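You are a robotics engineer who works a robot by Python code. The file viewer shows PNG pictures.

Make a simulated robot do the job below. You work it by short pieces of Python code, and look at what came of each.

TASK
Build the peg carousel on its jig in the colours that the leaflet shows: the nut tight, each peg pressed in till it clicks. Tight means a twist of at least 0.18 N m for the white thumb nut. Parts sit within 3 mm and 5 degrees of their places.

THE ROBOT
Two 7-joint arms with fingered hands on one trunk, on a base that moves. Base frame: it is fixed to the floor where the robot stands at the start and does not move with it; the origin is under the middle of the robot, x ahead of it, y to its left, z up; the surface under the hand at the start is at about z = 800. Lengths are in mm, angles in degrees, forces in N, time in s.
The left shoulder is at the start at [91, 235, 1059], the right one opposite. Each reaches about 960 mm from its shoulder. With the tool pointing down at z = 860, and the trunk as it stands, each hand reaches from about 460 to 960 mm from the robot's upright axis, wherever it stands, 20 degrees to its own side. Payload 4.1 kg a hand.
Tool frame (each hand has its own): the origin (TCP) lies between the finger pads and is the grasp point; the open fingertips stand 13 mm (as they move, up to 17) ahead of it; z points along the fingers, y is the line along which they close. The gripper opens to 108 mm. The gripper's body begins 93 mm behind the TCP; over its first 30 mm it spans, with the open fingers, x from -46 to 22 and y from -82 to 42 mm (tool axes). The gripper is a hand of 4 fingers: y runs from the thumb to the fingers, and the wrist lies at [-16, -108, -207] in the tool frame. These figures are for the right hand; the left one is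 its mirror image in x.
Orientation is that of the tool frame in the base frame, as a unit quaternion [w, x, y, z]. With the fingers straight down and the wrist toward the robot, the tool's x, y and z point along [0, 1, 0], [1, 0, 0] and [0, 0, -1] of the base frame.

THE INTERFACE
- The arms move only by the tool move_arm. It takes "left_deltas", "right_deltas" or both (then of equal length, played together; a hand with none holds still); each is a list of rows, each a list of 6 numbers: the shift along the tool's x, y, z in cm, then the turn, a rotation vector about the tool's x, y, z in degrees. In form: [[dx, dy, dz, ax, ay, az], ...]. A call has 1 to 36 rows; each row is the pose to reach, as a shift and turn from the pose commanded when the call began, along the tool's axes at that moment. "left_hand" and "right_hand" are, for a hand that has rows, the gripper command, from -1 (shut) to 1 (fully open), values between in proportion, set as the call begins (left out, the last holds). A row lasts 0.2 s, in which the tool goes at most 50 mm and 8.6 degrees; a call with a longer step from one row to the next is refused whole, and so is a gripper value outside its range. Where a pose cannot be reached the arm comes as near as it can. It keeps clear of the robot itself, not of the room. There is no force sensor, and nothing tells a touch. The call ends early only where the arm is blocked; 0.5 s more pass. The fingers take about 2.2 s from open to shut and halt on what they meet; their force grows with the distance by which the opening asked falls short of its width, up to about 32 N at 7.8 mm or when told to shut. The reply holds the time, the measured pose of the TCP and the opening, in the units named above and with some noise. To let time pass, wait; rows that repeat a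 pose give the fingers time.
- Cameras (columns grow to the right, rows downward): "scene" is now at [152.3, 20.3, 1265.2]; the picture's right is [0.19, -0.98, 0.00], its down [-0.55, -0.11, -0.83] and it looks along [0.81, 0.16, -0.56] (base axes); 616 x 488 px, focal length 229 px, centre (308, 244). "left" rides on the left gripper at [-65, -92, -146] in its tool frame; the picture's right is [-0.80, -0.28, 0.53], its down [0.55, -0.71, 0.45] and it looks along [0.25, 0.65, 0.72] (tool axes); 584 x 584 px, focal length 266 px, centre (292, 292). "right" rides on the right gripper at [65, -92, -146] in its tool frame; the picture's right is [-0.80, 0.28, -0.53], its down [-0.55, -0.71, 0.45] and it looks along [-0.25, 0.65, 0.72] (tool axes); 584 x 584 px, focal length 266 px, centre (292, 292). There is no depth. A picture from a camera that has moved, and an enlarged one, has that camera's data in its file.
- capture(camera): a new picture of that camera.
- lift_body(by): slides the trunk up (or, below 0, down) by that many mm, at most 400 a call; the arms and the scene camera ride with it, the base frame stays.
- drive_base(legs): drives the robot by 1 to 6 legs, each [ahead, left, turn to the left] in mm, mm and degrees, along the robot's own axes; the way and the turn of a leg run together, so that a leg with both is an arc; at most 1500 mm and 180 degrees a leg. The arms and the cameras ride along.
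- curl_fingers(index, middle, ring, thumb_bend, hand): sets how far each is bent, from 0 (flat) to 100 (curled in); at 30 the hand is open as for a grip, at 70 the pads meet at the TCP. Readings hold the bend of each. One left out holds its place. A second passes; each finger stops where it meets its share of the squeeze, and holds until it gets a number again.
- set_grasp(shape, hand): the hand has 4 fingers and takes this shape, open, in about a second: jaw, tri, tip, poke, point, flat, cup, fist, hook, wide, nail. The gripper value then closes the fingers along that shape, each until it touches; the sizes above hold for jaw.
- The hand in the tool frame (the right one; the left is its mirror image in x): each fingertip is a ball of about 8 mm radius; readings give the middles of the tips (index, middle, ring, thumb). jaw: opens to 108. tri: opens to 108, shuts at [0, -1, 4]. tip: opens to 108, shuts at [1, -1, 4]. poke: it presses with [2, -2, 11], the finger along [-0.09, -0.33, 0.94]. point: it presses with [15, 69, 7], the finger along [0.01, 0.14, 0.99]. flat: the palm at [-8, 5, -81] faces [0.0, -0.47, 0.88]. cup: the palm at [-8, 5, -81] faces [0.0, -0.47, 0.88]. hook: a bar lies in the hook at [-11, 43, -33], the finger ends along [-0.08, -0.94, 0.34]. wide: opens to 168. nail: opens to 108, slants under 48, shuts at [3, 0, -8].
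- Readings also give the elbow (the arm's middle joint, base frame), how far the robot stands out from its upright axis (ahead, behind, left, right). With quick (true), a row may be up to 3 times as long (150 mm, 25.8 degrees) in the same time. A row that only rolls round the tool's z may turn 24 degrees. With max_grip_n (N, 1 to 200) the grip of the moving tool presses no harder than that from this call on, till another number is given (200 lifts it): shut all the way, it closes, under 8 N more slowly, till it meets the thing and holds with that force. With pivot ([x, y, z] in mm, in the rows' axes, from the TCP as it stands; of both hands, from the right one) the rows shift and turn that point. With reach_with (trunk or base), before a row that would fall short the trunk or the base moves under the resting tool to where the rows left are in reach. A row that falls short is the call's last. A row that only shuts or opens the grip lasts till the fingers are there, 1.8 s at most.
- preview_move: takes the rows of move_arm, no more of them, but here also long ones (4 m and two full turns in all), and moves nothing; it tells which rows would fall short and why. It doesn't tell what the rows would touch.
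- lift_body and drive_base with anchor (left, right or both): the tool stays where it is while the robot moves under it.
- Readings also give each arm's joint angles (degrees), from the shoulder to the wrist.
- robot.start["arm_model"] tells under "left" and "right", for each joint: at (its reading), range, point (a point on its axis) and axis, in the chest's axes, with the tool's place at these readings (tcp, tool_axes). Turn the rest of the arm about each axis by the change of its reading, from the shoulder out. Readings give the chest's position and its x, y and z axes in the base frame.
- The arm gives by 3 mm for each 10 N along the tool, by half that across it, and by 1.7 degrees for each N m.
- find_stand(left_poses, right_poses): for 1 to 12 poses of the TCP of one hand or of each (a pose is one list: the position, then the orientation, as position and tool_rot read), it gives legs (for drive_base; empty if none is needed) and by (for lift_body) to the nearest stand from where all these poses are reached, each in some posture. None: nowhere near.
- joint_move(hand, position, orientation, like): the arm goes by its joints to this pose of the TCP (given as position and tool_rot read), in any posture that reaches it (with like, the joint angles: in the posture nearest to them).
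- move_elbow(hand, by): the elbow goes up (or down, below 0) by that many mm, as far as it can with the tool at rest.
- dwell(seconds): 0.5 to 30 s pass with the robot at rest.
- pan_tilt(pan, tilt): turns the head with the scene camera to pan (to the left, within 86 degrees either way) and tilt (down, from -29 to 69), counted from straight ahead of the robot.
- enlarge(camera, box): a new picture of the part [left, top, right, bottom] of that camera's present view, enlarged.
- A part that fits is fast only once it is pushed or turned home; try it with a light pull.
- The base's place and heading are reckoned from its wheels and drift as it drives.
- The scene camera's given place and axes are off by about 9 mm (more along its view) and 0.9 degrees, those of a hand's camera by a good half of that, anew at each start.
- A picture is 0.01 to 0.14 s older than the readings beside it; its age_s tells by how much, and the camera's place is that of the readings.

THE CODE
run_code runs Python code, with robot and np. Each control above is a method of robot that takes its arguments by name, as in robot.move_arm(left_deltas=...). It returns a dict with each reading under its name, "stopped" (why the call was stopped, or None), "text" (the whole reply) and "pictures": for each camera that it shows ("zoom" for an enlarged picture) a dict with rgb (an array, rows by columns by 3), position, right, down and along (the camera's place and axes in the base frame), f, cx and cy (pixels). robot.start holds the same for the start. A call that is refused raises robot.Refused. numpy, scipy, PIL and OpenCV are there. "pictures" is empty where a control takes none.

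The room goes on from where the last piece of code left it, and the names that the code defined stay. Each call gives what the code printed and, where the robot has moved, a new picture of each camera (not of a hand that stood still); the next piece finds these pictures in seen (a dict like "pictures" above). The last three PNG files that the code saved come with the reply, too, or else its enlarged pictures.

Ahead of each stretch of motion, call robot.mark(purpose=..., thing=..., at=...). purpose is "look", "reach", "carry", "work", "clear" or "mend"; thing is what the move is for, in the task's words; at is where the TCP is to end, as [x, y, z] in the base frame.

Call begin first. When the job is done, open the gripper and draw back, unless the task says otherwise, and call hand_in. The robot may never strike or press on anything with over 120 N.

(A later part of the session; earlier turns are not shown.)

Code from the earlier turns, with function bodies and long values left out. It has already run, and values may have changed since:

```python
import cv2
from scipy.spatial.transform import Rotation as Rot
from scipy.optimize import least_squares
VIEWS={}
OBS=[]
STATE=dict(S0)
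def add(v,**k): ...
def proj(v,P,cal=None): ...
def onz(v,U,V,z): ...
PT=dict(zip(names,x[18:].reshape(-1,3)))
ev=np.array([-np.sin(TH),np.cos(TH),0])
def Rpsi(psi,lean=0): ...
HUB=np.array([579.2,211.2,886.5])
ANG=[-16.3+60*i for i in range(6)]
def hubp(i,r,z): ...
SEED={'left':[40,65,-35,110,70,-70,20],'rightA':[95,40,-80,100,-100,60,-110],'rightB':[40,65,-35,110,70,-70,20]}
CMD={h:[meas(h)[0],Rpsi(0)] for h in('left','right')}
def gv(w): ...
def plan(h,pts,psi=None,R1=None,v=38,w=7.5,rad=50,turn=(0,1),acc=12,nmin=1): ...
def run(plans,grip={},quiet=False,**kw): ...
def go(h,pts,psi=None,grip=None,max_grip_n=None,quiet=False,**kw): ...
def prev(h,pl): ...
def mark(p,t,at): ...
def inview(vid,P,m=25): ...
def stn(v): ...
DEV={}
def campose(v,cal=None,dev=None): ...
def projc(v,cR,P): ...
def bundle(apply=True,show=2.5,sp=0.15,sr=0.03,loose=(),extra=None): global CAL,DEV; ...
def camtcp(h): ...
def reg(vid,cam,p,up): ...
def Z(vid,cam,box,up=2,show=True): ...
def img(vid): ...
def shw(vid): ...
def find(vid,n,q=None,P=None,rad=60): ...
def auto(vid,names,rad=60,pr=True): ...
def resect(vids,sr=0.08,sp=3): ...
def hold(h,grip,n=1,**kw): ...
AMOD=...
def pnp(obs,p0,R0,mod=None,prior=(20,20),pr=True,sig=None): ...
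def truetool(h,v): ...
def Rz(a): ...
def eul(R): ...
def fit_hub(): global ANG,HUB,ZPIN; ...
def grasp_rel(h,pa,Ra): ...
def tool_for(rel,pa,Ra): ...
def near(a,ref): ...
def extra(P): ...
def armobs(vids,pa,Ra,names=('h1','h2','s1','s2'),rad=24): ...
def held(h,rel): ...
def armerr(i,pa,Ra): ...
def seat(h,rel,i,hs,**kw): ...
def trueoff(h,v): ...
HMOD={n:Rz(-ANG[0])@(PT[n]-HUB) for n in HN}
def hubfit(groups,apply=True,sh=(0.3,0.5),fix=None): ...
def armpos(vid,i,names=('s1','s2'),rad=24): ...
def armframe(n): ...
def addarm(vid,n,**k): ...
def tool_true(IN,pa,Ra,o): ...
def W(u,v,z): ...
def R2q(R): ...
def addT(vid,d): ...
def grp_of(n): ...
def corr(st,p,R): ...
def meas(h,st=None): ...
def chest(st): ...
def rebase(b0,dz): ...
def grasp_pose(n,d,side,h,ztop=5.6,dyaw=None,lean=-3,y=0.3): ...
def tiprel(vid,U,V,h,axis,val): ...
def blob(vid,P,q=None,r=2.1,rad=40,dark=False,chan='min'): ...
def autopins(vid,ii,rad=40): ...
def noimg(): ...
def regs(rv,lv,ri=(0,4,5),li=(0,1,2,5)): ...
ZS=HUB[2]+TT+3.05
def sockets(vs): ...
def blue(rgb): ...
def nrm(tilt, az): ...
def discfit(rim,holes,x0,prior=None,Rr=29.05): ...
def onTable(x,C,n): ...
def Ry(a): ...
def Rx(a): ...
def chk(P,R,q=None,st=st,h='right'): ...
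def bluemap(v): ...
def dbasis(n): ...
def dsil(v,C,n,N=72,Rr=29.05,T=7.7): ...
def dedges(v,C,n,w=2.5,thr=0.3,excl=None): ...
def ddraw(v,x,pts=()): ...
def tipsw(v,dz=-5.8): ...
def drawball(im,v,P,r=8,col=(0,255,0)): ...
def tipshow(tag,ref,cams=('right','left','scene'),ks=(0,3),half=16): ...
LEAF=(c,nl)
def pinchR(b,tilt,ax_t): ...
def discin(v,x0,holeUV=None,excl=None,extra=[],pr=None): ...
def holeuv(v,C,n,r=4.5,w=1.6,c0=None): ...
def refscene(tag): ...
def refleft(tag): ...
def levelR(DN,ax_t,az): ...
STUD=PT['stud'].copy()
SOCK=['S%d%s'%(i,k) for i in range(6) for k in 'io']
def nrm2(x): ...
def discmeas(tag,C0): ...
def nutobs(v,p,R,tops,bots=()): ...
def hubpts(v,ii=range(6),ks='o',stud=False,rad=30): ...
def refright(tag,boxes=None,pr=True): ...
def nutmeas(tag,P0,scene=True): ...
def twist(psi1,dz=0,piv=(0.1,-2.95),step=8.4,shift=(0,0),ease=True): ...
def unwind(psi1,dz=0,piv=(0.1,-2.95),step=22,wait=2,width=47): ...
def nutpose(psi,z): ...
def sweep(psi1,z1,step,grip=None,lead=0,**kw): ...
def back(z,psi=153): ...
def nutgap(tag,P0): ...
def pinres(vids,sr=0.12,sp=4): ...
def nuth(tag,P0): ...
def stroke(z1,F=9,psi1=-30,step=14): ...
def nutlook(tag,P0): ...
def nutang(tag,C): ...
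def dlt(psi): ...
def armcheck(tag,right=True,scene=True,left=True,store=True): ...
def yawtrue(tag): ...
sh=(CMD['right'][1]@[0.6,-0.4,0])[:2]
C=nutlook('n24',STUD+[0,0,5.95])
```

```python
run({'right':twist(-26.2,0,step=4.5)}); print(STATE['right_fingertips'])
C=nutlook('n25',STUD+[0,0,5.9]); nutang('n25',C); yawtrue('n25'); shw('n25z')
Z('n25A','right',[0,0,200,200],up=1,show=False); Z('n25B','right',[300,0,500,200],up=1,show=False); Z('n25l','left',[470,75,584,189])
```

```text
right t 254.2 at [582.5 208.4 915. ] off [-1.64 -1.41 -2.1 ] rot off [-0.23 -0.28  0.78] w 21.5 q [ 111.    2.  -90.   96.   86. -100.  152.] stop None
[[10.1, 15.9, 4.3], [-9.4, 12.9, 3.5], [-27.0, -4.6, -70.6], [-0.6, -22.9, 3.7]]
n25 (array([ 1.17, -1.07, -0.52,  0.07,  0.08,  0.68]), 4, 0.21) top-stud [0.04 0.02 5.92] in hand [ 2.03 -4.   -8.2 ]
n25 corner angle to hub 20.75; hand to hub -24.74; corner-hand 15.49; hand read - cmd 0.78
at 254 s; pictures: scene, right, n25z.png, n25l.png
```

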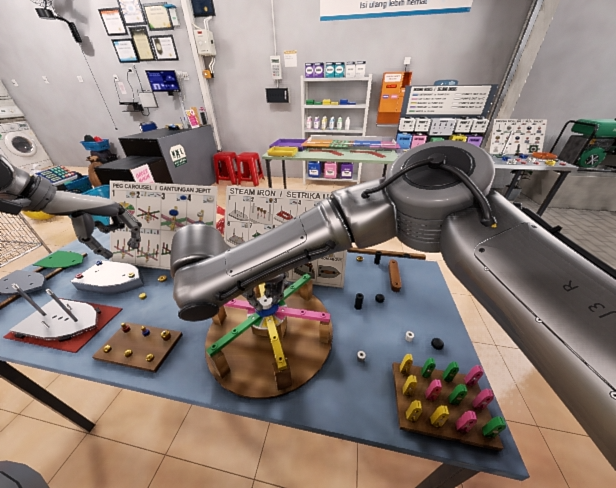

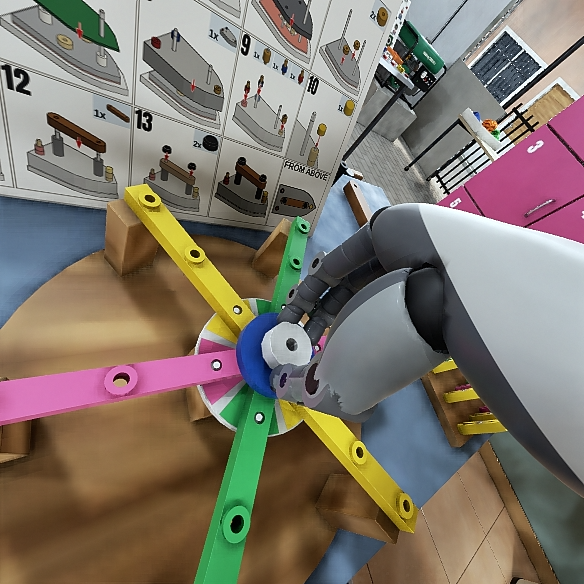

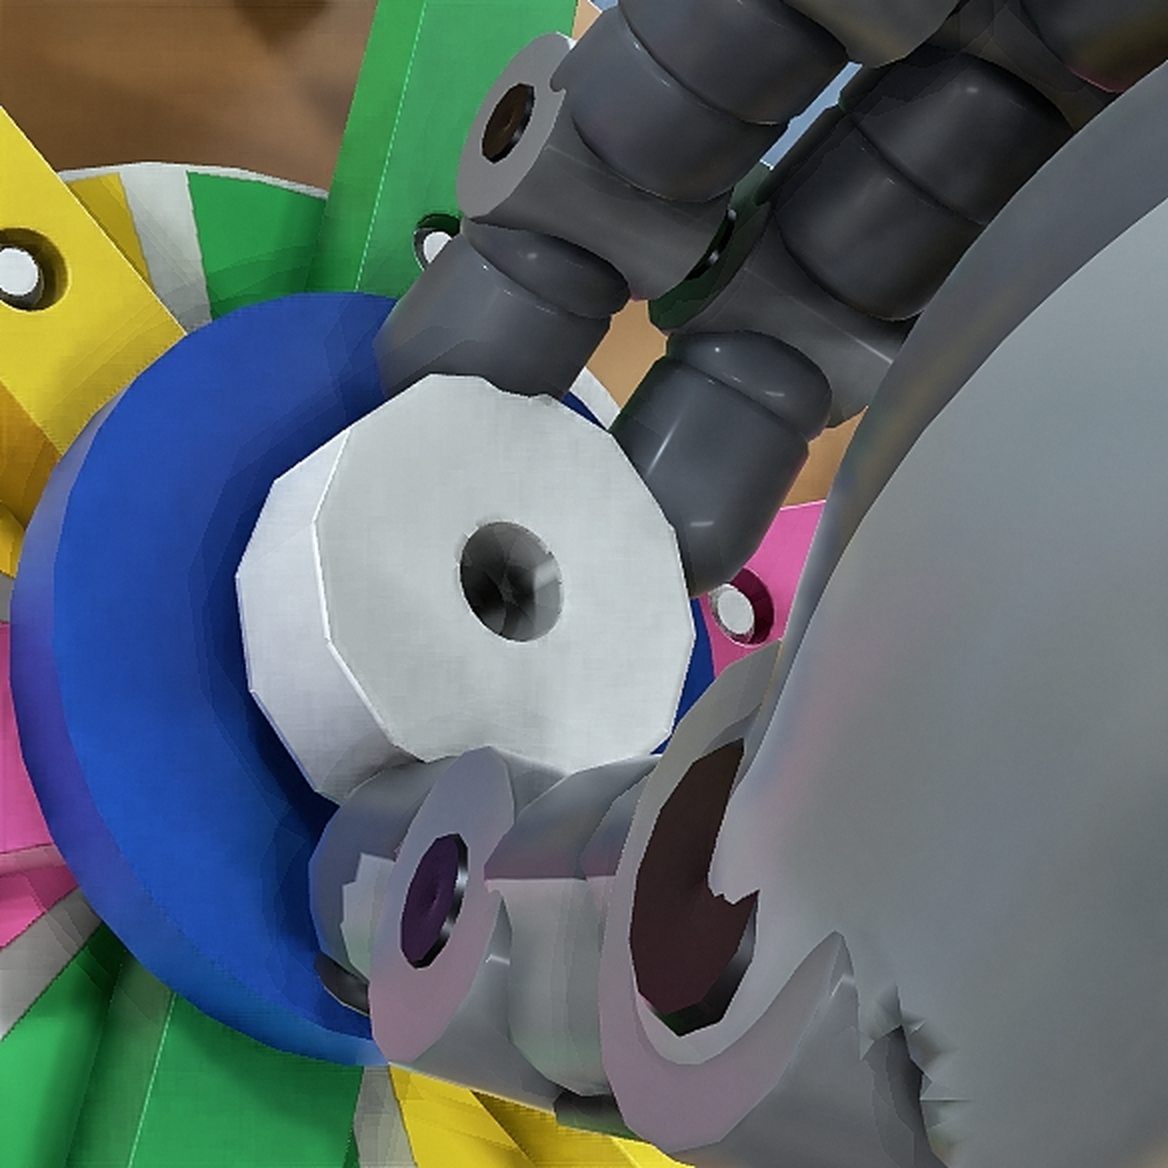

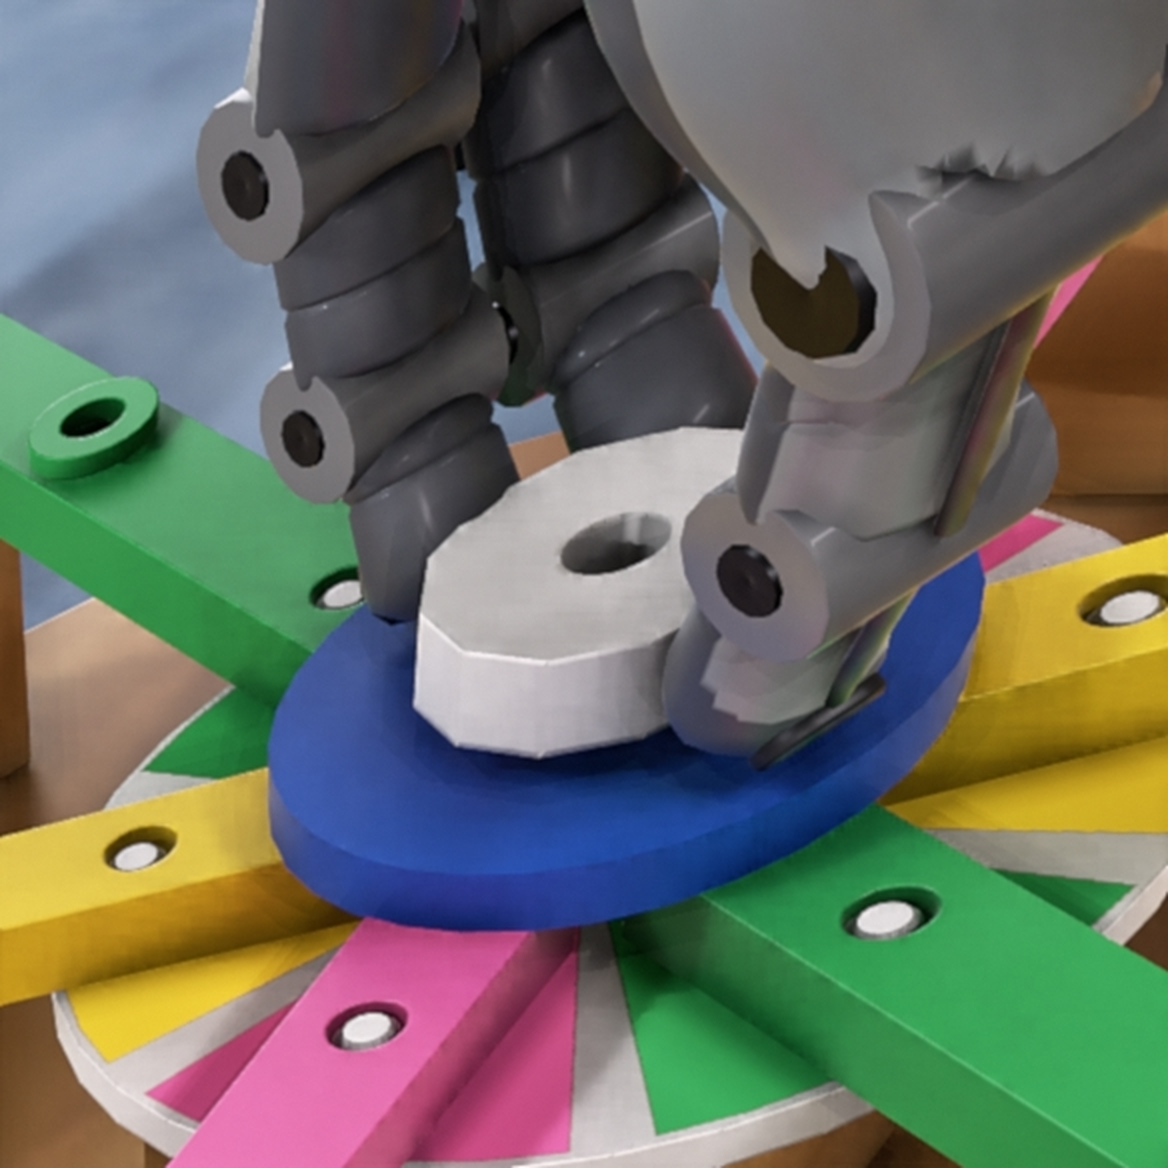

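```python
mark('clear','white thumb nut',CMD['right'][0])
hold('right',gv(46),2,max_grip_n=200)
yawtrue('n26')
def relrot(v1,v2,mask):
    g1=cv2.cvtColor(VIEWS[v1]['rgb'],cv2.COLOR_RGB2GRAY); g2=cv2.cvtColor(VIEWS[v2]['rgb'],cv2.COLOR_RGB2GRAY)
    p1=cv2.goodFeaturesToTrack(g1,300,0.02,6,mask=mask); p2,ok,er=cv2.calcOpticalFlowPyrLK(g1,g2,p1,None,winSize=(17,17),maxLevel=2)
    p1=p1[ok[:,0]==1,0]+.5; p2=p2[ok[:,0]==1,0]+.5; c,R=campose(VIEWS[v1]); v=VIEWS[v1]
    D=np.c_[(p1-[v['cx'],v['cy']])/v['f'],np.ones(len(p1))]@R.T; D/=np.linalg.norm(D,axis=1)[:,None]
    t=((LEAF[0]-c)@LEAF[1])/(D@LEAF[1]); P=c+D*t[:,None]; on=(t>0)&(P@ev>-110)&(P@ev<300)&(P[:,2]>808)&(P[:,2]<1070)
    P[~on]=c+D[~on]*2000
    def res(x):
        R2=Rot.from_rotvec(np.radians(x[3:])).as_matrix()@R; q=(P-c-x[:3])@R2; return np.r_[((q[:,:2]/q[:,2:]*v['f']+[v['cx'],v['cy']])-p2).ravel()/0.15,x[:3]/2]
    s=least_squares(res,np.zeros(6),loss='cauchy'); print('camera shift',s.x[:3],'turn',s.x[3:].round(3),on.sum(),(~on).sum()); return s.x
m=np.zeros((584,584),np.uint8); m[5:175,5:300]=255; m[5:195,300:580]=255
x=relrot('n25F','n26F',m); print('twist N m',-x[5]/1.7)
C=nutlook('n26',STUD+[0,0,5.9]); nutang('n26',C)
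armcheck('a2')
```

```text
right t 255.8 at [583.5 209.9 912.7] off [-0.64  0.09 -4.4 ] rot off [-0.23 -0.28 -0.04] w 47.8 q [ 111.    2.  -90.   95.   86. -100.  152.] stop None
[[10.1, 29.8, 4.1], [-9.7, 30.4, 4.5], [-27.2, -8.0, -60.3], [-2.8, -32.1, 3.5]] [54.0, 53.0, 95.0, 52.0]
camera shift [ 3.1   2.79 -0.64] turn [ 0.06  0.   -0.79] 172 128
twist N m 0.46370159180784387
n26 (array([ 2.26, -0.25,  0.95,  0.01,  0.08,  0.56]), 4, 0.17) top-stud [0.01 0.   5.9 ] in hand [-0.74 -4.86 -8.92]
n26 corner angle to hub 22.25; hand to hub -25.69; corner-hand 17.94; hand read - cmd -0.04
right (array([ 2.28, -0.2 ,  0.82, -0.02,  0.08,  0.55]), 4, 0.19)
left (array([-0.91, -2.28, -1.39,  0.06, -0.  ,  0.55]), 5, 0.35)
scene (array([ 3.21, -1.88, -0.65, -0.  ,  0.01,  0.56]), 4, 0.25)
0 [('i', [('R1', [0.1, 0.3]), ('R5', [0.1, 0.3]), ('L1', [0.2, 0.2]), ('S1', [-0.0, 0.7])]), ('o', [('R1', [0.5, 0.8]), ('S1', [0.1, 1.3])])]
1 [('i', [('R0', [-0.4, -0.4]), ('R1', [-0.4, -0.4]), ('R5', [-0.4, -0.4]), ('L1', [-0.5, -0.4])]), ('o', [('R0', [-0.2, -0.3]), ('L1', [-0.4, -0.3])])]
2 [('i', [('R0', [0.3, 0.1]), ('R2', [0.3, 0.1]), ('L1', [0.2, 0.0]), ('S1', [0.3, 0.0])]), ('o', [('L1', [0.2, -0.1])])]
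3 [('i', [('R3', [0.3, -0.1]), ('S1', [0.2, -0.2])]), ('o', [('S1', [0.2, -0.7])])]
4 [('i', [('R3', [-0.2, 2.3]), ('R4', [-0.2, 2.3]), ('R5', [-0.2, 2.3]), ('S1', [-0.4, 2.3])]), ('o', [('R4', [-0.2, 4.4])])]
5 [('i', [('S1', [0.1, 1.9])]), ('o', [('S1', [0.0, 3.5])])]
at 256 s; pictures: scene, right, none.png
```

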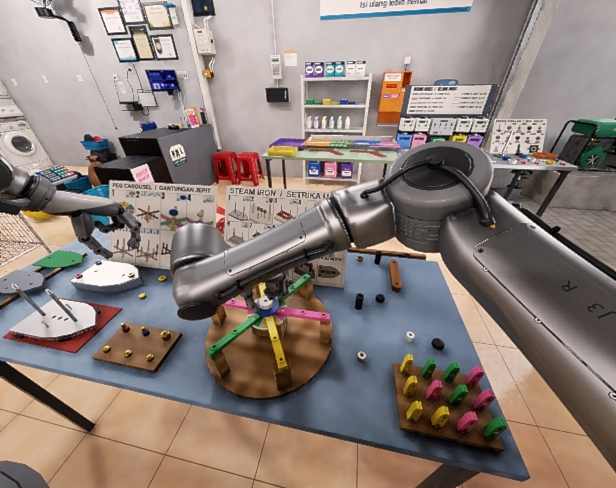

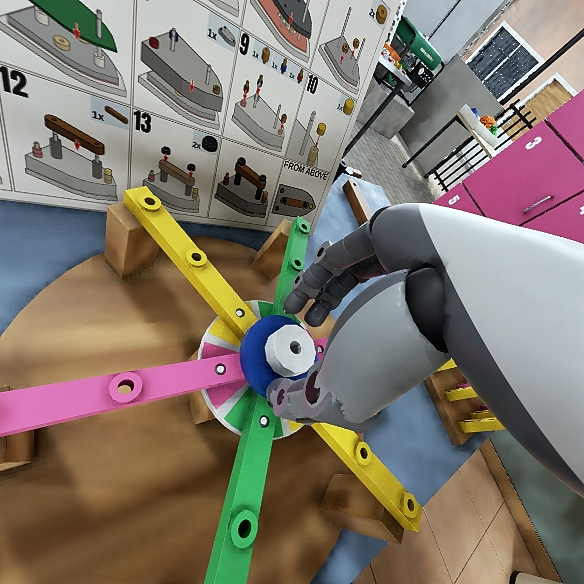

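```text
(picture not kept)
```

```python
print({k:v for k,v in AMOD.items()})
for ps_ in (-47,-26,0,20,133): print('arm4',ps_,end=' '); chk(hubp(4,108,895),Rpsi(ps_),SEED['rightB'])
for ps_ in (-26,0,13,30): print('arm5',ps_,end=' '); chk(hubp(5,108,895),Rpsi(ps_),SEED['rightB'])
print(DEV[('left',STATE['clock'])],DEV[('scene',STATE['clock'])]); print(HMOD)
```

```text
{'h1': (0, 0, 0), 'h2': (18, 0, 0), 's1': (67, 0, 3), 's2': (117, 0, 3), 'nL': (-6, np.float64(7.8), 0), 'nR': (-6, np.float64(-7.8), 0), 'fL': (132, np.float64(7.8), 0), 'fR': (132, np.float64(-7.8), 0), 'nLb': (-6, np.float64(7.8), -11.5), 'nRb': (-6, np.float64(-7.8), -11.5), 'fLb': (132, np.float64(7.8), -11.5), 'fRb': (132, np.float64(-7.8), -11.5)}
arm4 -47 err 0.0 marg 2 [ 142.   -4. -107.  105.  124.  -71.  170.] elbow [300.   8. 245.]
arm4 -26 err 0.0 marg 3 [ 129.    4. -100.  116.   99.  -80.  169.] elbow [370. -48. 214.]
arm4 0 err 0.0 marg 18 [115.  10. -95. 126.  75. -89. 154.] elbow [ 428. -111.  155.]
arm4 20 err 0.0 marg 13 [105.  15. -94. 131.  59. -90. 135.] elbow [ 455. -159.  108.]
arm4 133 err 0.0 marg 27 [ 75.  24. -64. 117.  92. -66. -16.] elbow [ 461. -276.  -62.]
arm5 -26 err 0.0 marg 13 [ 115.   15. -101.  115.   87.  -87.  159.] elbow [ 432. -141.  169.]
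arm5 0 err 0.0 marg 21 [104.  22. -96. 123.  65. -91. 139.] elbow [ 461. -208.  112.]
arm5 13 err 0.0 marg 18 [ 97.  25. -92. 126.  55. -90. 125.] elbow [ 468. -242.   76.]
arm5 30 err 0.0 marg 16 [ 88.  29. -86. 128.  46. -87. 105.] elbow [ 469. -284.   23.]
[-0.91 -2.28 -1.39  0.06 -0.    0.55] [ 3.21 -1.88 -0.65 -0.    0.01  0.56]
{'p0i': array([22.99,  0.  , 10.68]), 'p0o': array([40.99, -0.01, 10.64]), 'p1i': array([11.5 , 19.91, 10.69]), 'p1o': array([20.49, 35.51, 10.68]), 'p2i': array([-11.5 ,  19.91,  10.71]), 'p2o': array([-20.5 ,  35.51,  10.73]), 'p3i': array([-22.99,  -0.  ,  10.71]), 'p3o': array([-41.  ,   0.  ,  10.64]), 'p4i': array([-11.5 , -19.92,  10.66]), 'p4o': array([-20.5 , -35.5 ,  10.65]), 'p5i': array([ 11.51, -19.92,  10.7 ]), 'p5o': array([ 20.49, -35.5 ,  10.66]), 'stud': array([-0.01,  0.  , 29.42]), 'c1a': array([40.53, 27.51,  0.  ]), 'c0a': array([ 44.09, -21.35,   0.02]), 'c0b': array([44.08, 21.35, -0.03]), 'c1b': array([ 3.57, 48.84, -0.05]), 'c2a': array([-3.57, 48.87, -0.05]), 'c2b': array([-40.54,  27.52,  -0.02]), 'c3a': array([-44.09,  21.34,  -0.02]), 'c3b': array([-44.1 , -21.35,   0.02]), 'c4a': array([-40.53, -27.52,   0.03]), 'c4b': array([ -3.57, -48.86,   0.08]), 'c5a': array([  3.56, -48.85,   0.15]), 'c5b': array([ 40.51, -27.51,  -0.14])}
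at 256 s; pictures: none, as the robot has not moved
```

```python
def turnmap(a,sh=(0,0)):
    R=Rz(a)
    for n in list(HMOD)+SOCK: PT[n]=HUB+R@(PT[n]-HUB)+np.r_[sh,0]
    HUB[:2]+=sh; ANG[:]=[x+a for x in ANG]
turnmap(-0.55)
def armline(i):
    d=PT['S%do'%i]-PT['S%di'%i]; d/=np.linalg.norm(d); return PT['S%di'%i],d,np.array([-d[1],d[0],0])
A0,d4,n4=armline(4); R=Rpsi(0); tip=np.array([9.7,40,4.4-5.8])
B=A0+d4*20+n4*(7.8+7.5+5); B[2]=895.6
OFF=np.array([0.5,1.2,-3.0]); Pa=B-R@tip-OFF; p0=CMD['right'][0]
pl=plan('right',[p0+[0,0,26],np.r_[Pa[:2],p0[2]+24],Pa],0,turn=(0.15,0.8),v=26,acc=8,rad=22)
prev('right',pl); print([p.round(0).tolist() for p,R in pl[0]])
mark('mend','yellow arm',Pa)
run({'right':pl},{'right':gv(66)}); print(STATE['right_fingertips'])
Z('a3l','left',[470,60,584,174]); Z('a3s','scene',[228,290,318,362])
```

```text
11 rows; every row is in reach
right fingertips at the last pose, as now bent (base frame): [[507.0, 121.0, 891.0], [508.0, 101.0, 891.0], [469.0, 84.0, 955.0], [445.0, 108.0, 892.0]]
[[584.0, 210.0, 921.0], [583.0, 209.0, 933.0], [571.0, 198.0, 943.0], [553.0, 180.0, 943.0], [534.0, 163.0, 942.0], [515.0, 145.0, 942.0], [496.0, 127.0, 941.0], [479.0, 112.0, 932.0], [477.0, 110.0, 913.0], [477.0, 110.0, 901.0], [477.0, 110.0, 897.0]]
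right t 258.4 at [477.  110.  895.2] off [-0.08  0.23 -2.  ] rot off [-0.32 -0.32  0.  ] w 63.8 q [114.  10. -94. 133.  75. -93. 160.] stop None
[[9.9, 40.6, 3.6], [-9.2, 39.7, 3.6], [-27.2, -8.0, -60.3], [-3.5, -40.3, 2.7]]
at 258 s; pictures: scene, right, a3l.png, a3s.png
```

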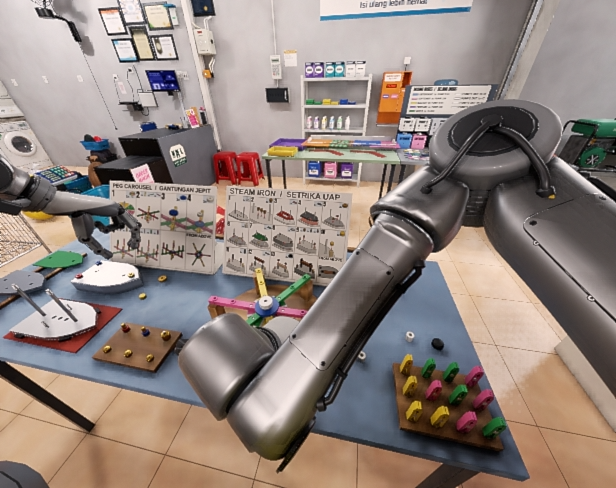

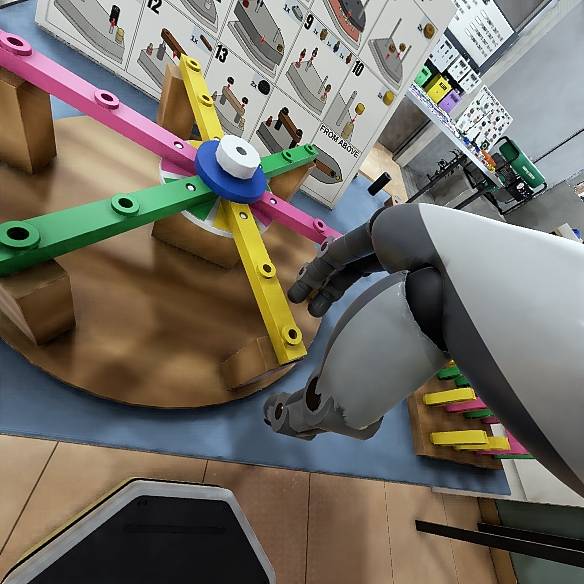

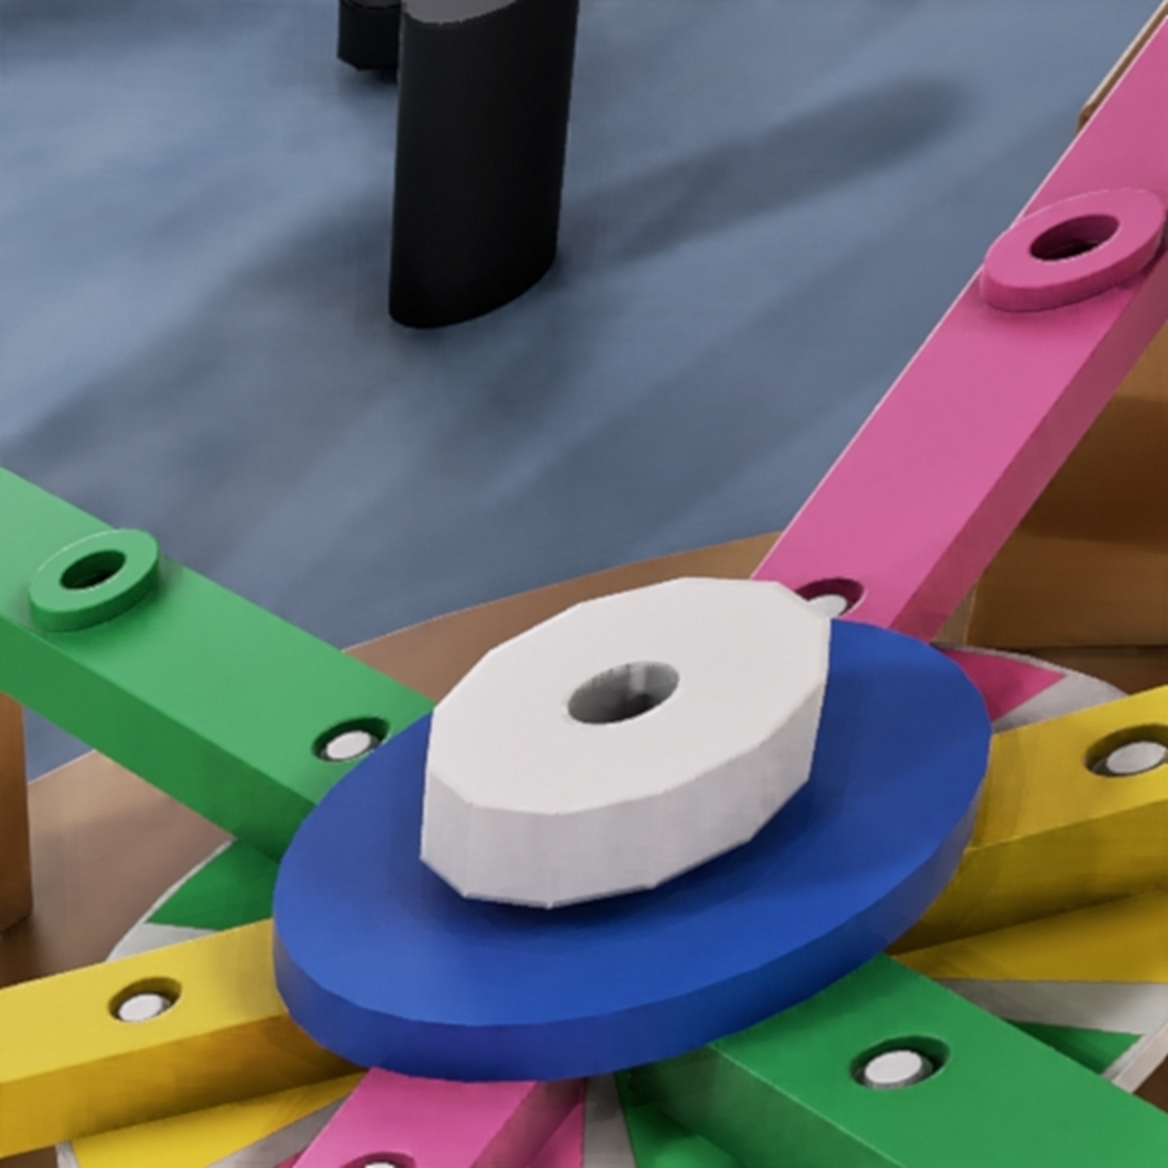

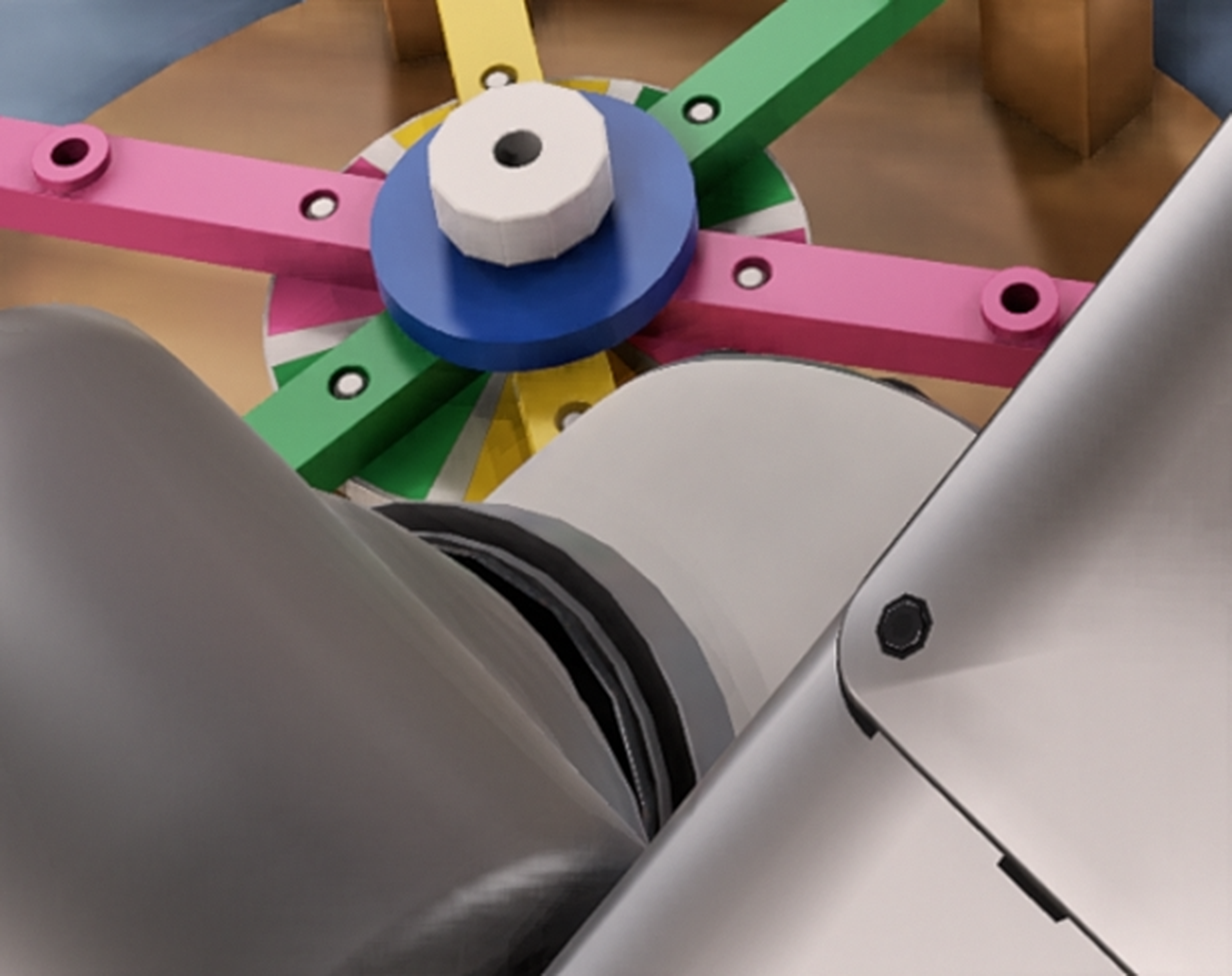

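```python
def seeall(tag,cam='right',names=None,size=130,rad=40):
    """enlarge round every visible socket and pin"""
    p=robot.capture(camera=cam)['pictures'][cam]; reg(tag,cam,p,1); H,Wd=p['rgb'].shape[:2]; names=names or SOCK+['p%do'%i for i in range(6)]
    Q={n:proj(tag,PT[n]) for n in names if (PT[n]-campose(VIEWS[tag])[0])@campose(VIEWS[tag])[1][:,2]>20}; Q={n:q for n,q in Q.items() if 8<q[0]<Wd-8 and 8<q[1]<H-8}; vs=[]; out={}
    while Q:
        n0=min(Q,key=lambda n:Q[n][0]); near_=[n for n in Q if Q[n][0]-Q[n0][0]<size-36 and abs(Q[n][1]-Q[n0][1])<(size-36)/2+5]
        c=(np.min([Q[n] for n in near_],0)+np.max([Q[n] for n in near_],0))/2; x0=np.clip(c[0]-size/2,0,Wd-size); y0=np.clip(c[1]-size/2,0,H-size)
        v='%s_%d'%(tag,len(vs)); Z(v,cam,[x0,y0,x0+size,y0+size],show=False); vs.append(v)
        for n in near_:
            del Q[n]
            if not inview(v,PT[n]): continue
            r_=int(min(70,max(14,VIEWS[v]['f']*rad/10/np.linalg.norm(PT[n]-VIEWS[v]['pos']))))
            if n[0]=='p':
                c_,r,e=blob(v,PT[n],rad=r_); ok=e<0.05 and 1.8<r<2.35
            else:
                c_,r,e=find(v,n,rad=r_); ok=e<0.03 and 3.15<r<3.7
            if ok: add(v,**{n:c_}); out[n]=(v,*c_)
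    return vs,out
def fitcam(vs,use,sr=0.1,sp=3,syaw=0.6):
    v0=VIEWS[vs[0]]; key=stn(v0); O=[o for o in OBS if o[0] in vs and o[1] in use]
    def res(d):
        cR=campose(v0,None,{key:d}); return np.r_[np.concatenate([(projc(VIEWS[o[0]],cR,PT[o[1]])-o[2:])/0.8 for o in O]),d[:3]/sp,d[3:5]/sr,d[5]/syaw]
    s=least_squares(res,np.zeros(6),loss='soft_l1',f_scale=2); DEV[key]=s.x; print('dev',s.x,'n',len(O),'rms',round(float(np.sqrt(np.mean(s.fun[:-6]**2))*0.8),2)); return s.x
PINS=['p%do'%i for i in range(6)]
def sidecheck(tag,store=True):
    vs,out=seeall(tag,rad=55); fitcam(vs,PINS+[n for n in SOCK if n[1] in '0123'])
    for n in SOCK:
        if n in out:
            i=int(n[1]); P=onz(*out[n],ZS); print(n,(Rz(-ANG[i])@(P-hubp(i,90 if n[2]=='i' else 140,ZS)))[:2].round(1),end='; ')
            if store and i>3: PT[n]=P
    print(); noimg(); return vs[0]
v=sidecheck('a4'); T=tipsw(v); A0,d4,n4=armline(4); print('index along/side/z',(T[0]-A0)@d4,(T[0]-A0)@n4-7.8,T[0][2])
gap=(T[0]-A0)@n4-7.8-7.5
mark('mend','yellow arm',CMD['right'][0]-n4*(gap+3.2))
go('right',[CMD['right'][0]-n4*(gap+3.2)],0,v=2.5,acc=2.5)
v=sidecheck('a5'); T=tipsw(v); A0,d4,n4=armline(4); print('index along/side/z',(T[0]-A0)@d4,(T[0]-A0)@n4-7.8,T[0][2])
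Z('a5z','right',[200,190,380,370])
```

```text
dev [ 1.54  0.63 -0.93 -0.08  0.01 -0.01] n 12 rms 0.86
S0i [0.2 0.5]; S0o [0.7 1.2]; S1i [-0.5 -0.4]; S1o [-0.3 -0.3]; S2i [0.2 0.1]; S2o [ 0.2 -0.1]; S3i [ 0.2 -0.3]; S3o [ 0.2 -0.7]; S4i [-0.4  2.3]; S4o [-0.5  4.4]; S5i [0.3 2. ]; 
index along/side/z 19.348335327343346 13.821418831277075 896.6908500098566
right t 260.0 at [471.2 116.6 894.5] off [ 0.87  0.11 -2.7 ] rot off [-0.32 -0.32  0.  ] w 66.5 q [114.   9. -93. 132.  76. -93. 160.] stop None
dev [ 1.99  0.2   0.31 -0.02 -0.01  0.1 ] n 12 rms 0.55
S0i [0.1 0.4]; S0o [0.4 1.1]; S1i [-0.4 -0.4]; S1o [-0.3 -0.3]; S2i [0.3 0. ]; S2o [ 0.2 -0.1]; S3i [ 0.3 -0.3]; S3o [ 0.2 -0.7]; S4i [-0.4  2.2]; S4o [-0.5  4.1]; S5i [0.2 1.9]; 
index along/side/z 17.61507863904518 7.8321188596689355 895.6320902701638
at 260 s; pictures: scene, right, none.png, a5z.png
```

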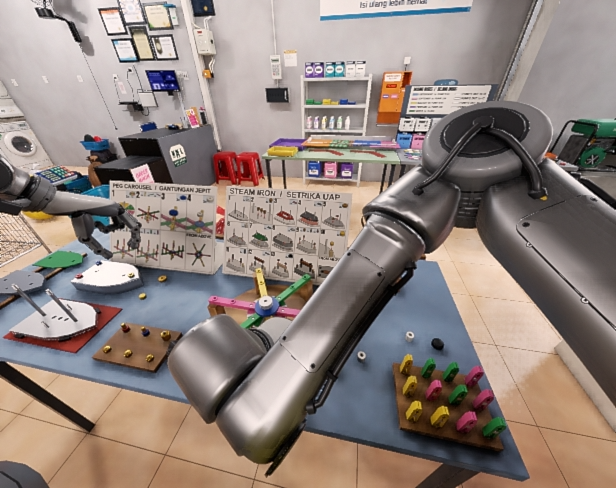

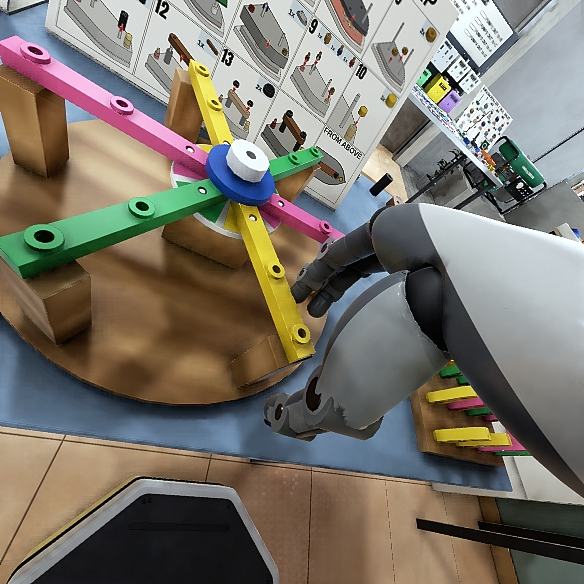

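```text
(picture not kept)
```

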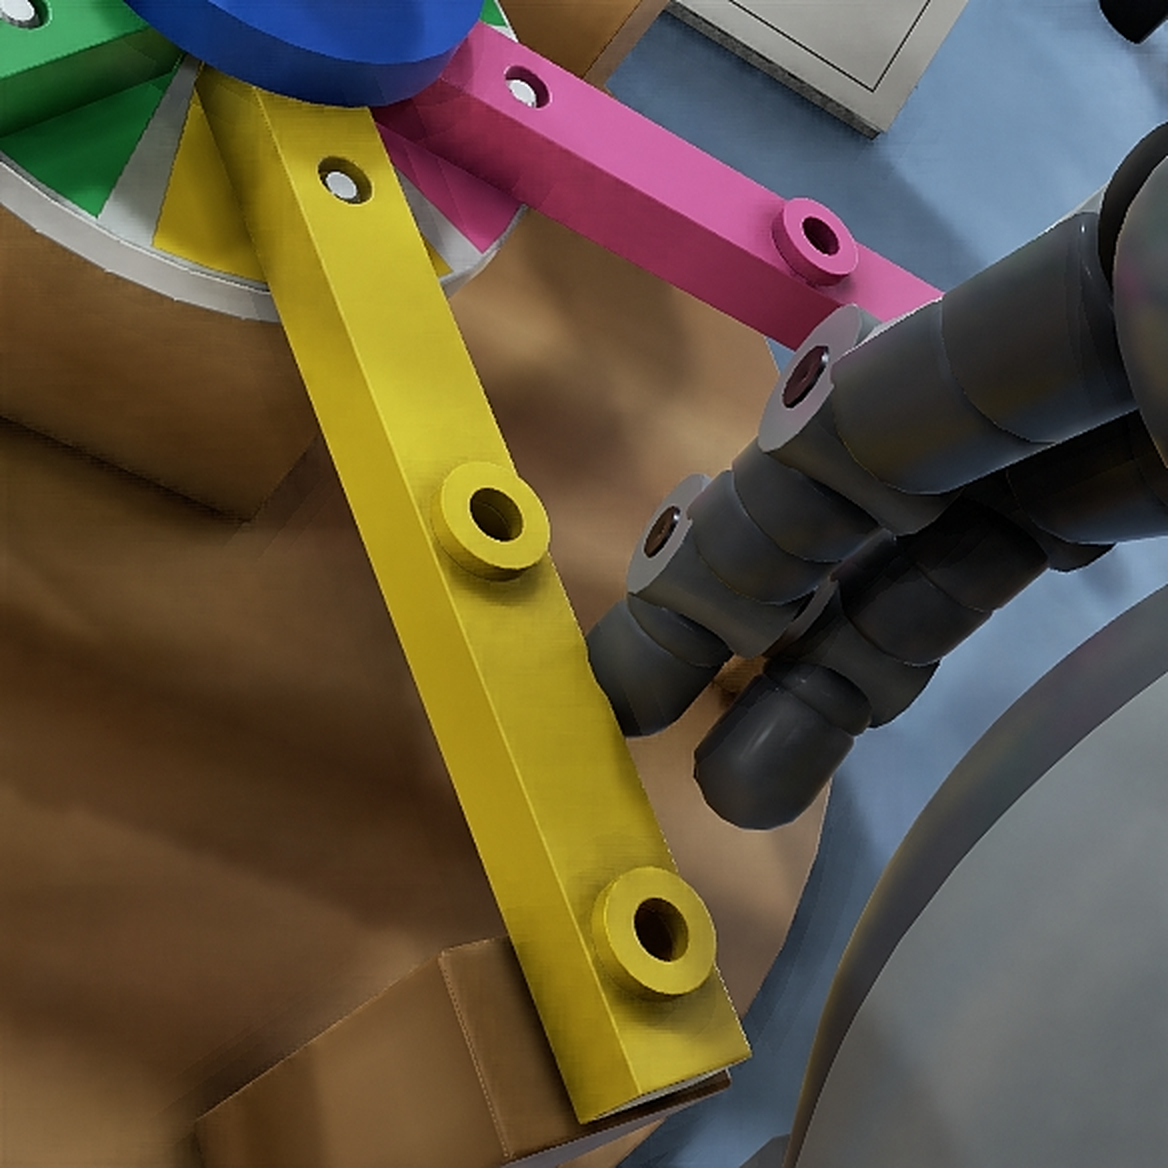

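```python
print(STATE['right_fingertips'])
go('right',[CMD['right'][0]-n4*3.0],0,v=1.5,acc=1.5); print(STATE['right_fingertips'])
v=sidecheck('a6'); T=tipsw(v); A0,d4,n4=armline(4); print('index along/side/z',(T[0]-A0)@d4,(T[0]-A0)@n4-7.8,T[0][2]); print(trueoff('right',v),trueoff('right','a5_0'),trueoff('right','a4_0'))
Z('a6z','right',[200,190,380,370]); Z('a6l','left',[470,60,584,174])
```

```text
[[8.9, 42.6, 5.2], [-10.4, 40.6, 3.6], [-27.2, -8.0, -60.3], [-3.5, -40.3, 2.7]]
right t 260.9 at [469.6 117.1 895.7] off [ 1.39 -1.51 -1.5 ] rot off [-0.32 -0.32 -0.16] w 66.5 q [114.   8. -93. 131.  76. -94. 160.] stop None
[[9.6, 42.1, 3.5], [-10.4, 40.6, 3.6], [-27.2, -8.0, -60.3], [-3.5, -40.3, 2.7]]
dev [ 1.68  0.91 -1.48 -0.09 -0.02  0.19] n 12 rms 0.59
S0i [0.1 0.4]; S0o [0.4 1. ]; S1i [-0.4 -0.4]; S1o [-0.3 -0.3]; S2i [0.3 0.1]; S2o [ 0.2 -0.1]; S3i [ 0.3 -0.3]; S3o [ 0.2 -0.7]; S4i [-0.4  1.9]; S4o [-0.5  3.8]; S5i [0.2 1.9]; 
index along/side/z 17.879815263048805 5.190157208474413 896.8291308178266
[ 3.33 -0.51 -2.85] [ 2.99  0.42 -2.36] [ 1.42  0.64 -2.86]
at 261 s; pictures: scene, none.png, a6z.png, a6l.png
```

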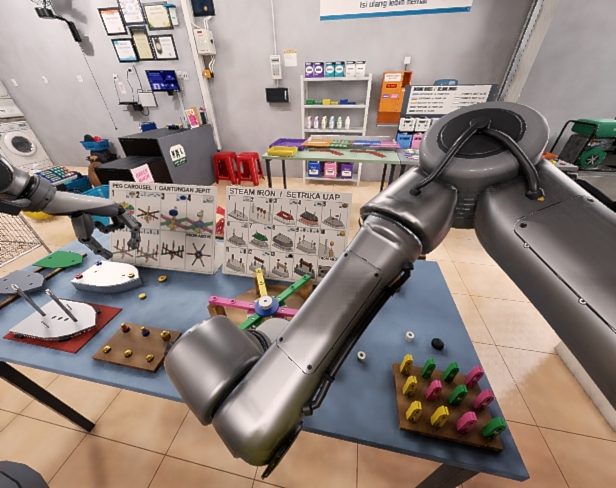

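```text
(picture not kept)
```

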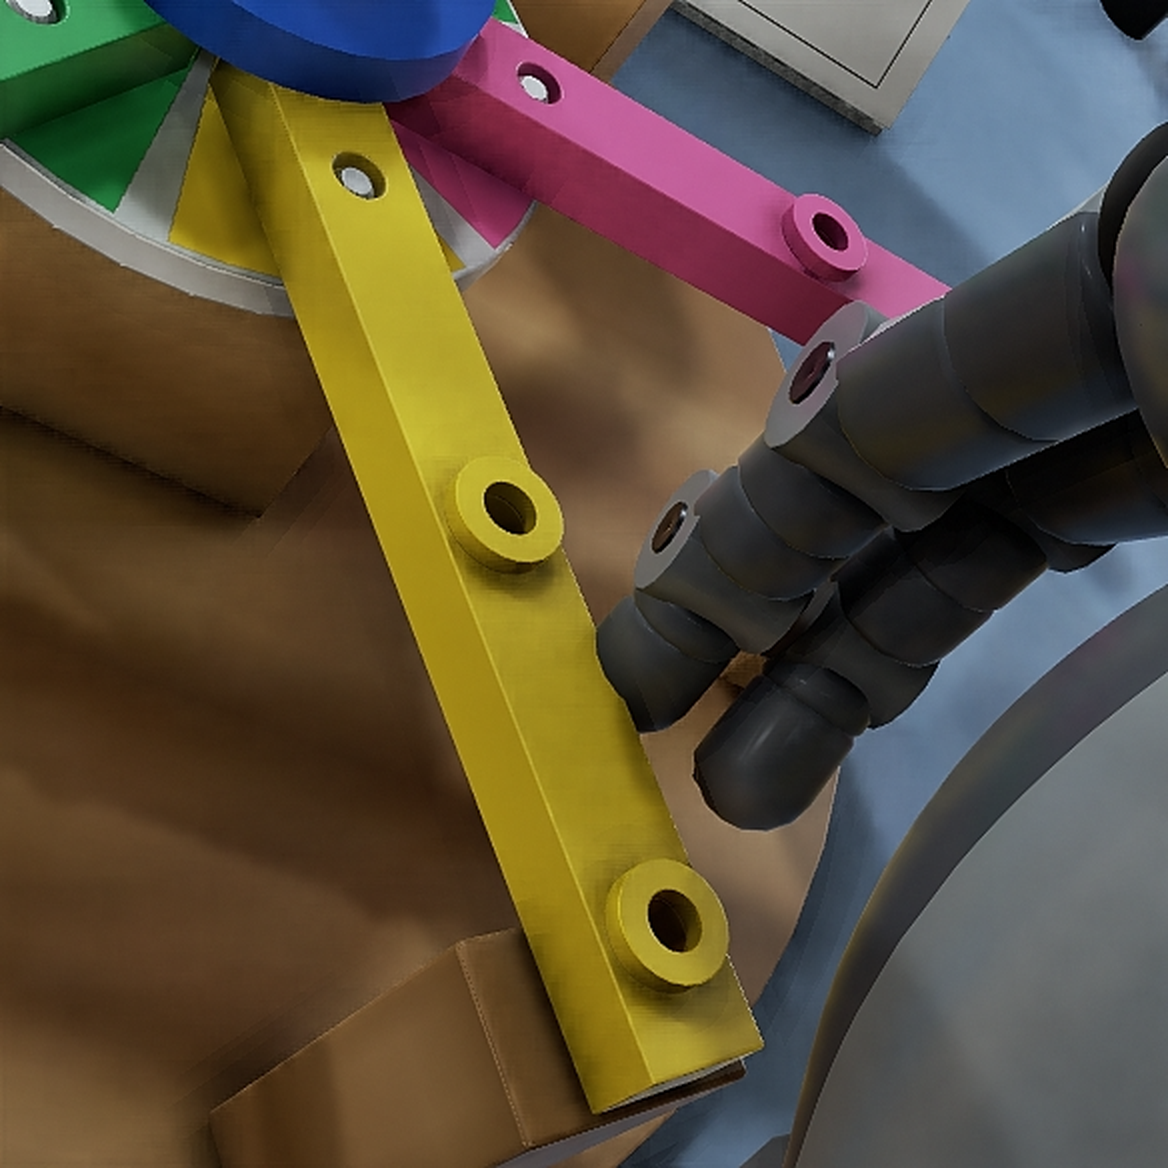

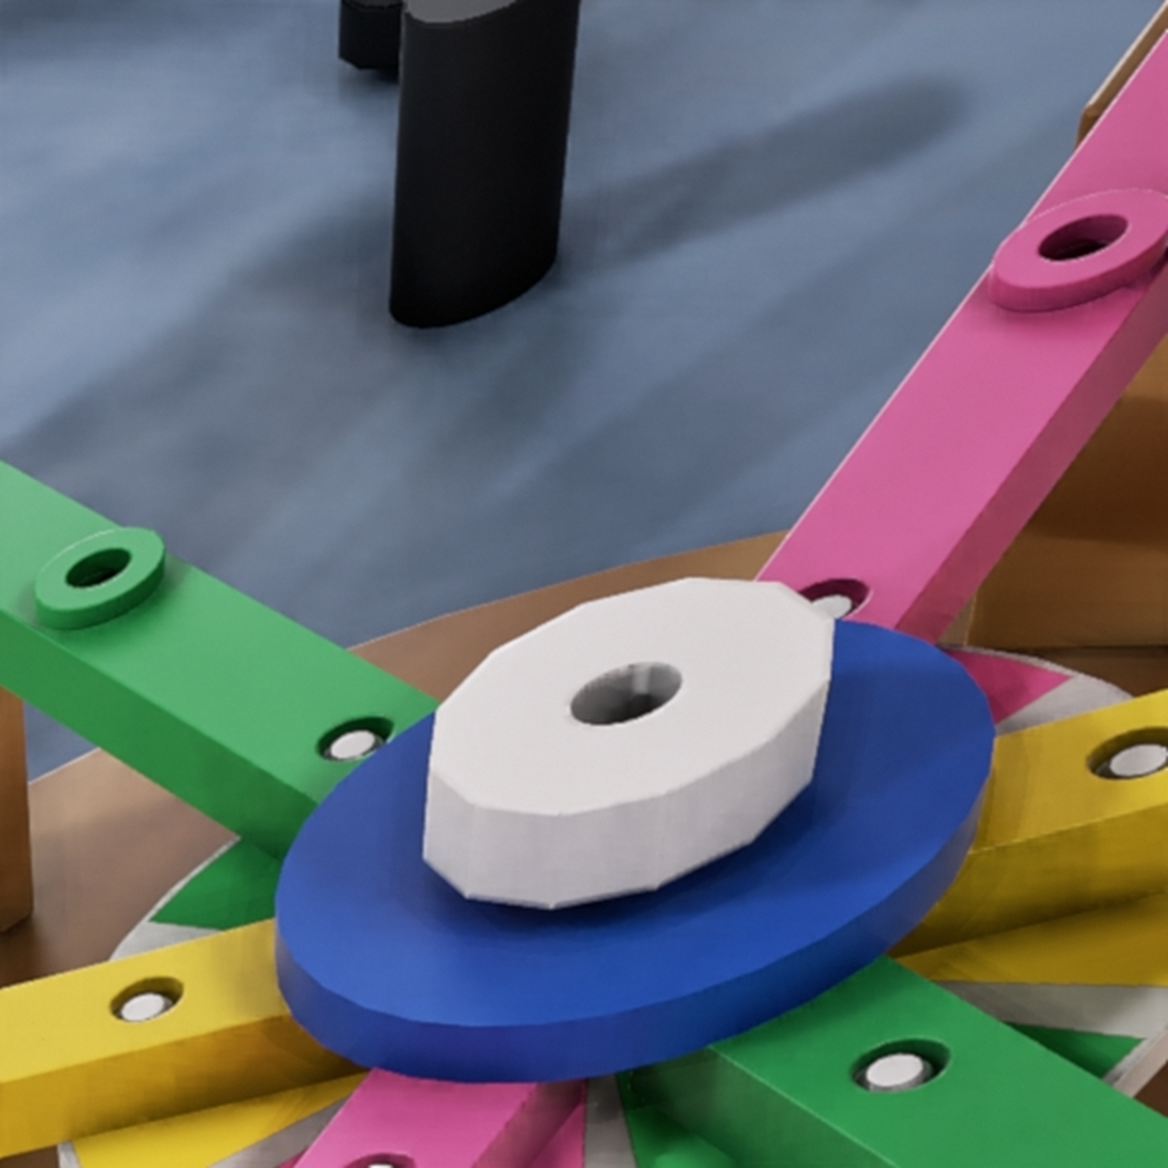

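```python
mark('clear','yellow arm',CMD['right'][0]+n4*9)
go('right',[CMD['right'][0]+n4*9],0,v=5,acc=4)
v=sidecheck('a7')
```

```text
right t 262.2 at [474.2 113.6 895.6] off [-0.35  1.38 -1.6 ] rot off [-0.32 -0.32  0.  ] w 64.1 q [114.  10. -93. 132.  76. -93. 160.] stop None
dev [ 1.85 -0.07 -0.68 -0.04  0.01  0.14] n 12 rms 0.6
S0i [0.1 0.4]; S0o [0.4 1.1]; S1i [-0.4 -0.4]; S1o [-0.3 -0.3]; S2i [0.3 0.1]; S2o [ 0.2 -0.1]; S3i [ 0.2 -0.3]; S3o [ 0.2 -0.7]; S4i [-0.4  2.2]; S4o [-0.5  4.3]; S5i [0.2 1.9];
at 262 s; pictures: scene, right, none.png
```

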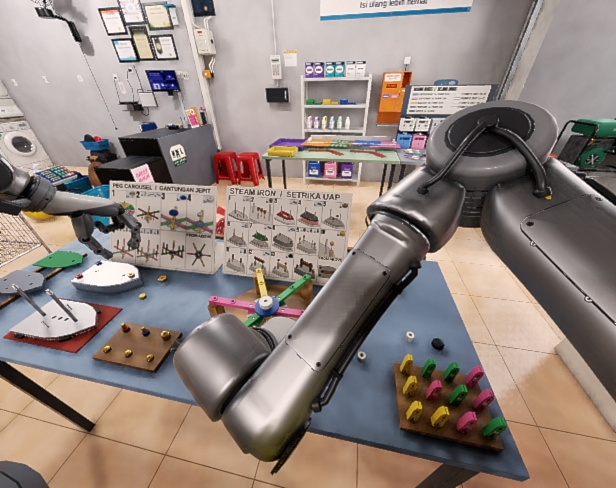

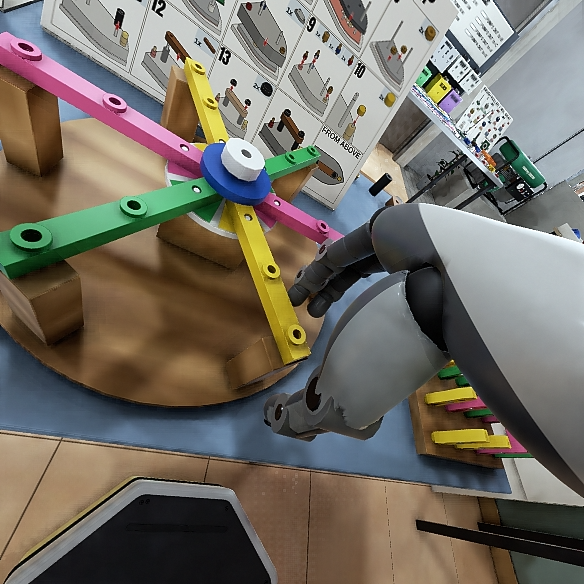

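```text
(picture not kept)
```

```python
def dlt(psi): return np.array([np.interp(psi,[-30,105,153,183],[-1.7,0.0,1.2,2.0]),np.interp(psi,[-30,105,153,183],[0.9,0.6,1.9,1.6]),0])
Pn,Rn=nutpose(-29.3,918.3); p0=CMD['right'][0]
pl=plan('right',[np.r_[p0[:2],944],np.r_[Pn[:2],946],Pn],-29.3,turn=(0.25,0.8),v=26,acc=8,rad=20)
print([p.round(0).tolist() for p,R in pl[0]])
mark('mend','white thumb nut',Pn)
run({'right':pl},{'right':gv(50)})
C=nutlook('m1',STUD+[0,0,5.9]); nutang('m1',C); shw('m1z')
```

```text
[[475.0, 112.0, 901.0], [475.0, 112.0, 911.0], [475.0, 112.0, 929.0], [486.0, 123.0, 944.0], [505.0, 139.0, 945.0], [522.0, 155.0, 945.0], [538.0, 169.0, 945.0], [556.0, 186.0, 946.0], [573.0, 201.0, 945.0], [582.0, 209.0, 932.0], [582.0, 209.0, 922.0], [582.0, 209.0, 918.0]]
right t 265.1 at [581.7 210.2 915.9] off [-0.26  0.84 -2.4 ] rot off [-0.45 -0.13  0.07] w 48.3 q [114.   2. -92.  94.  91. -97. 154.] stop None
m1 (array([ 2.61, -0.74, -0.62,  0.09,  0.06,  0.13]), 5, 0.14) top-stud [0.02 0.01 5.89] in hand [ 0.37 -3.15 -7.38]
m1 corner angle to hub 21.50; hand to hub -29.10; corner-hand 20.60; hand read - cmd 0.07
at 265 s; pictures: scene, right, m1z.png
```

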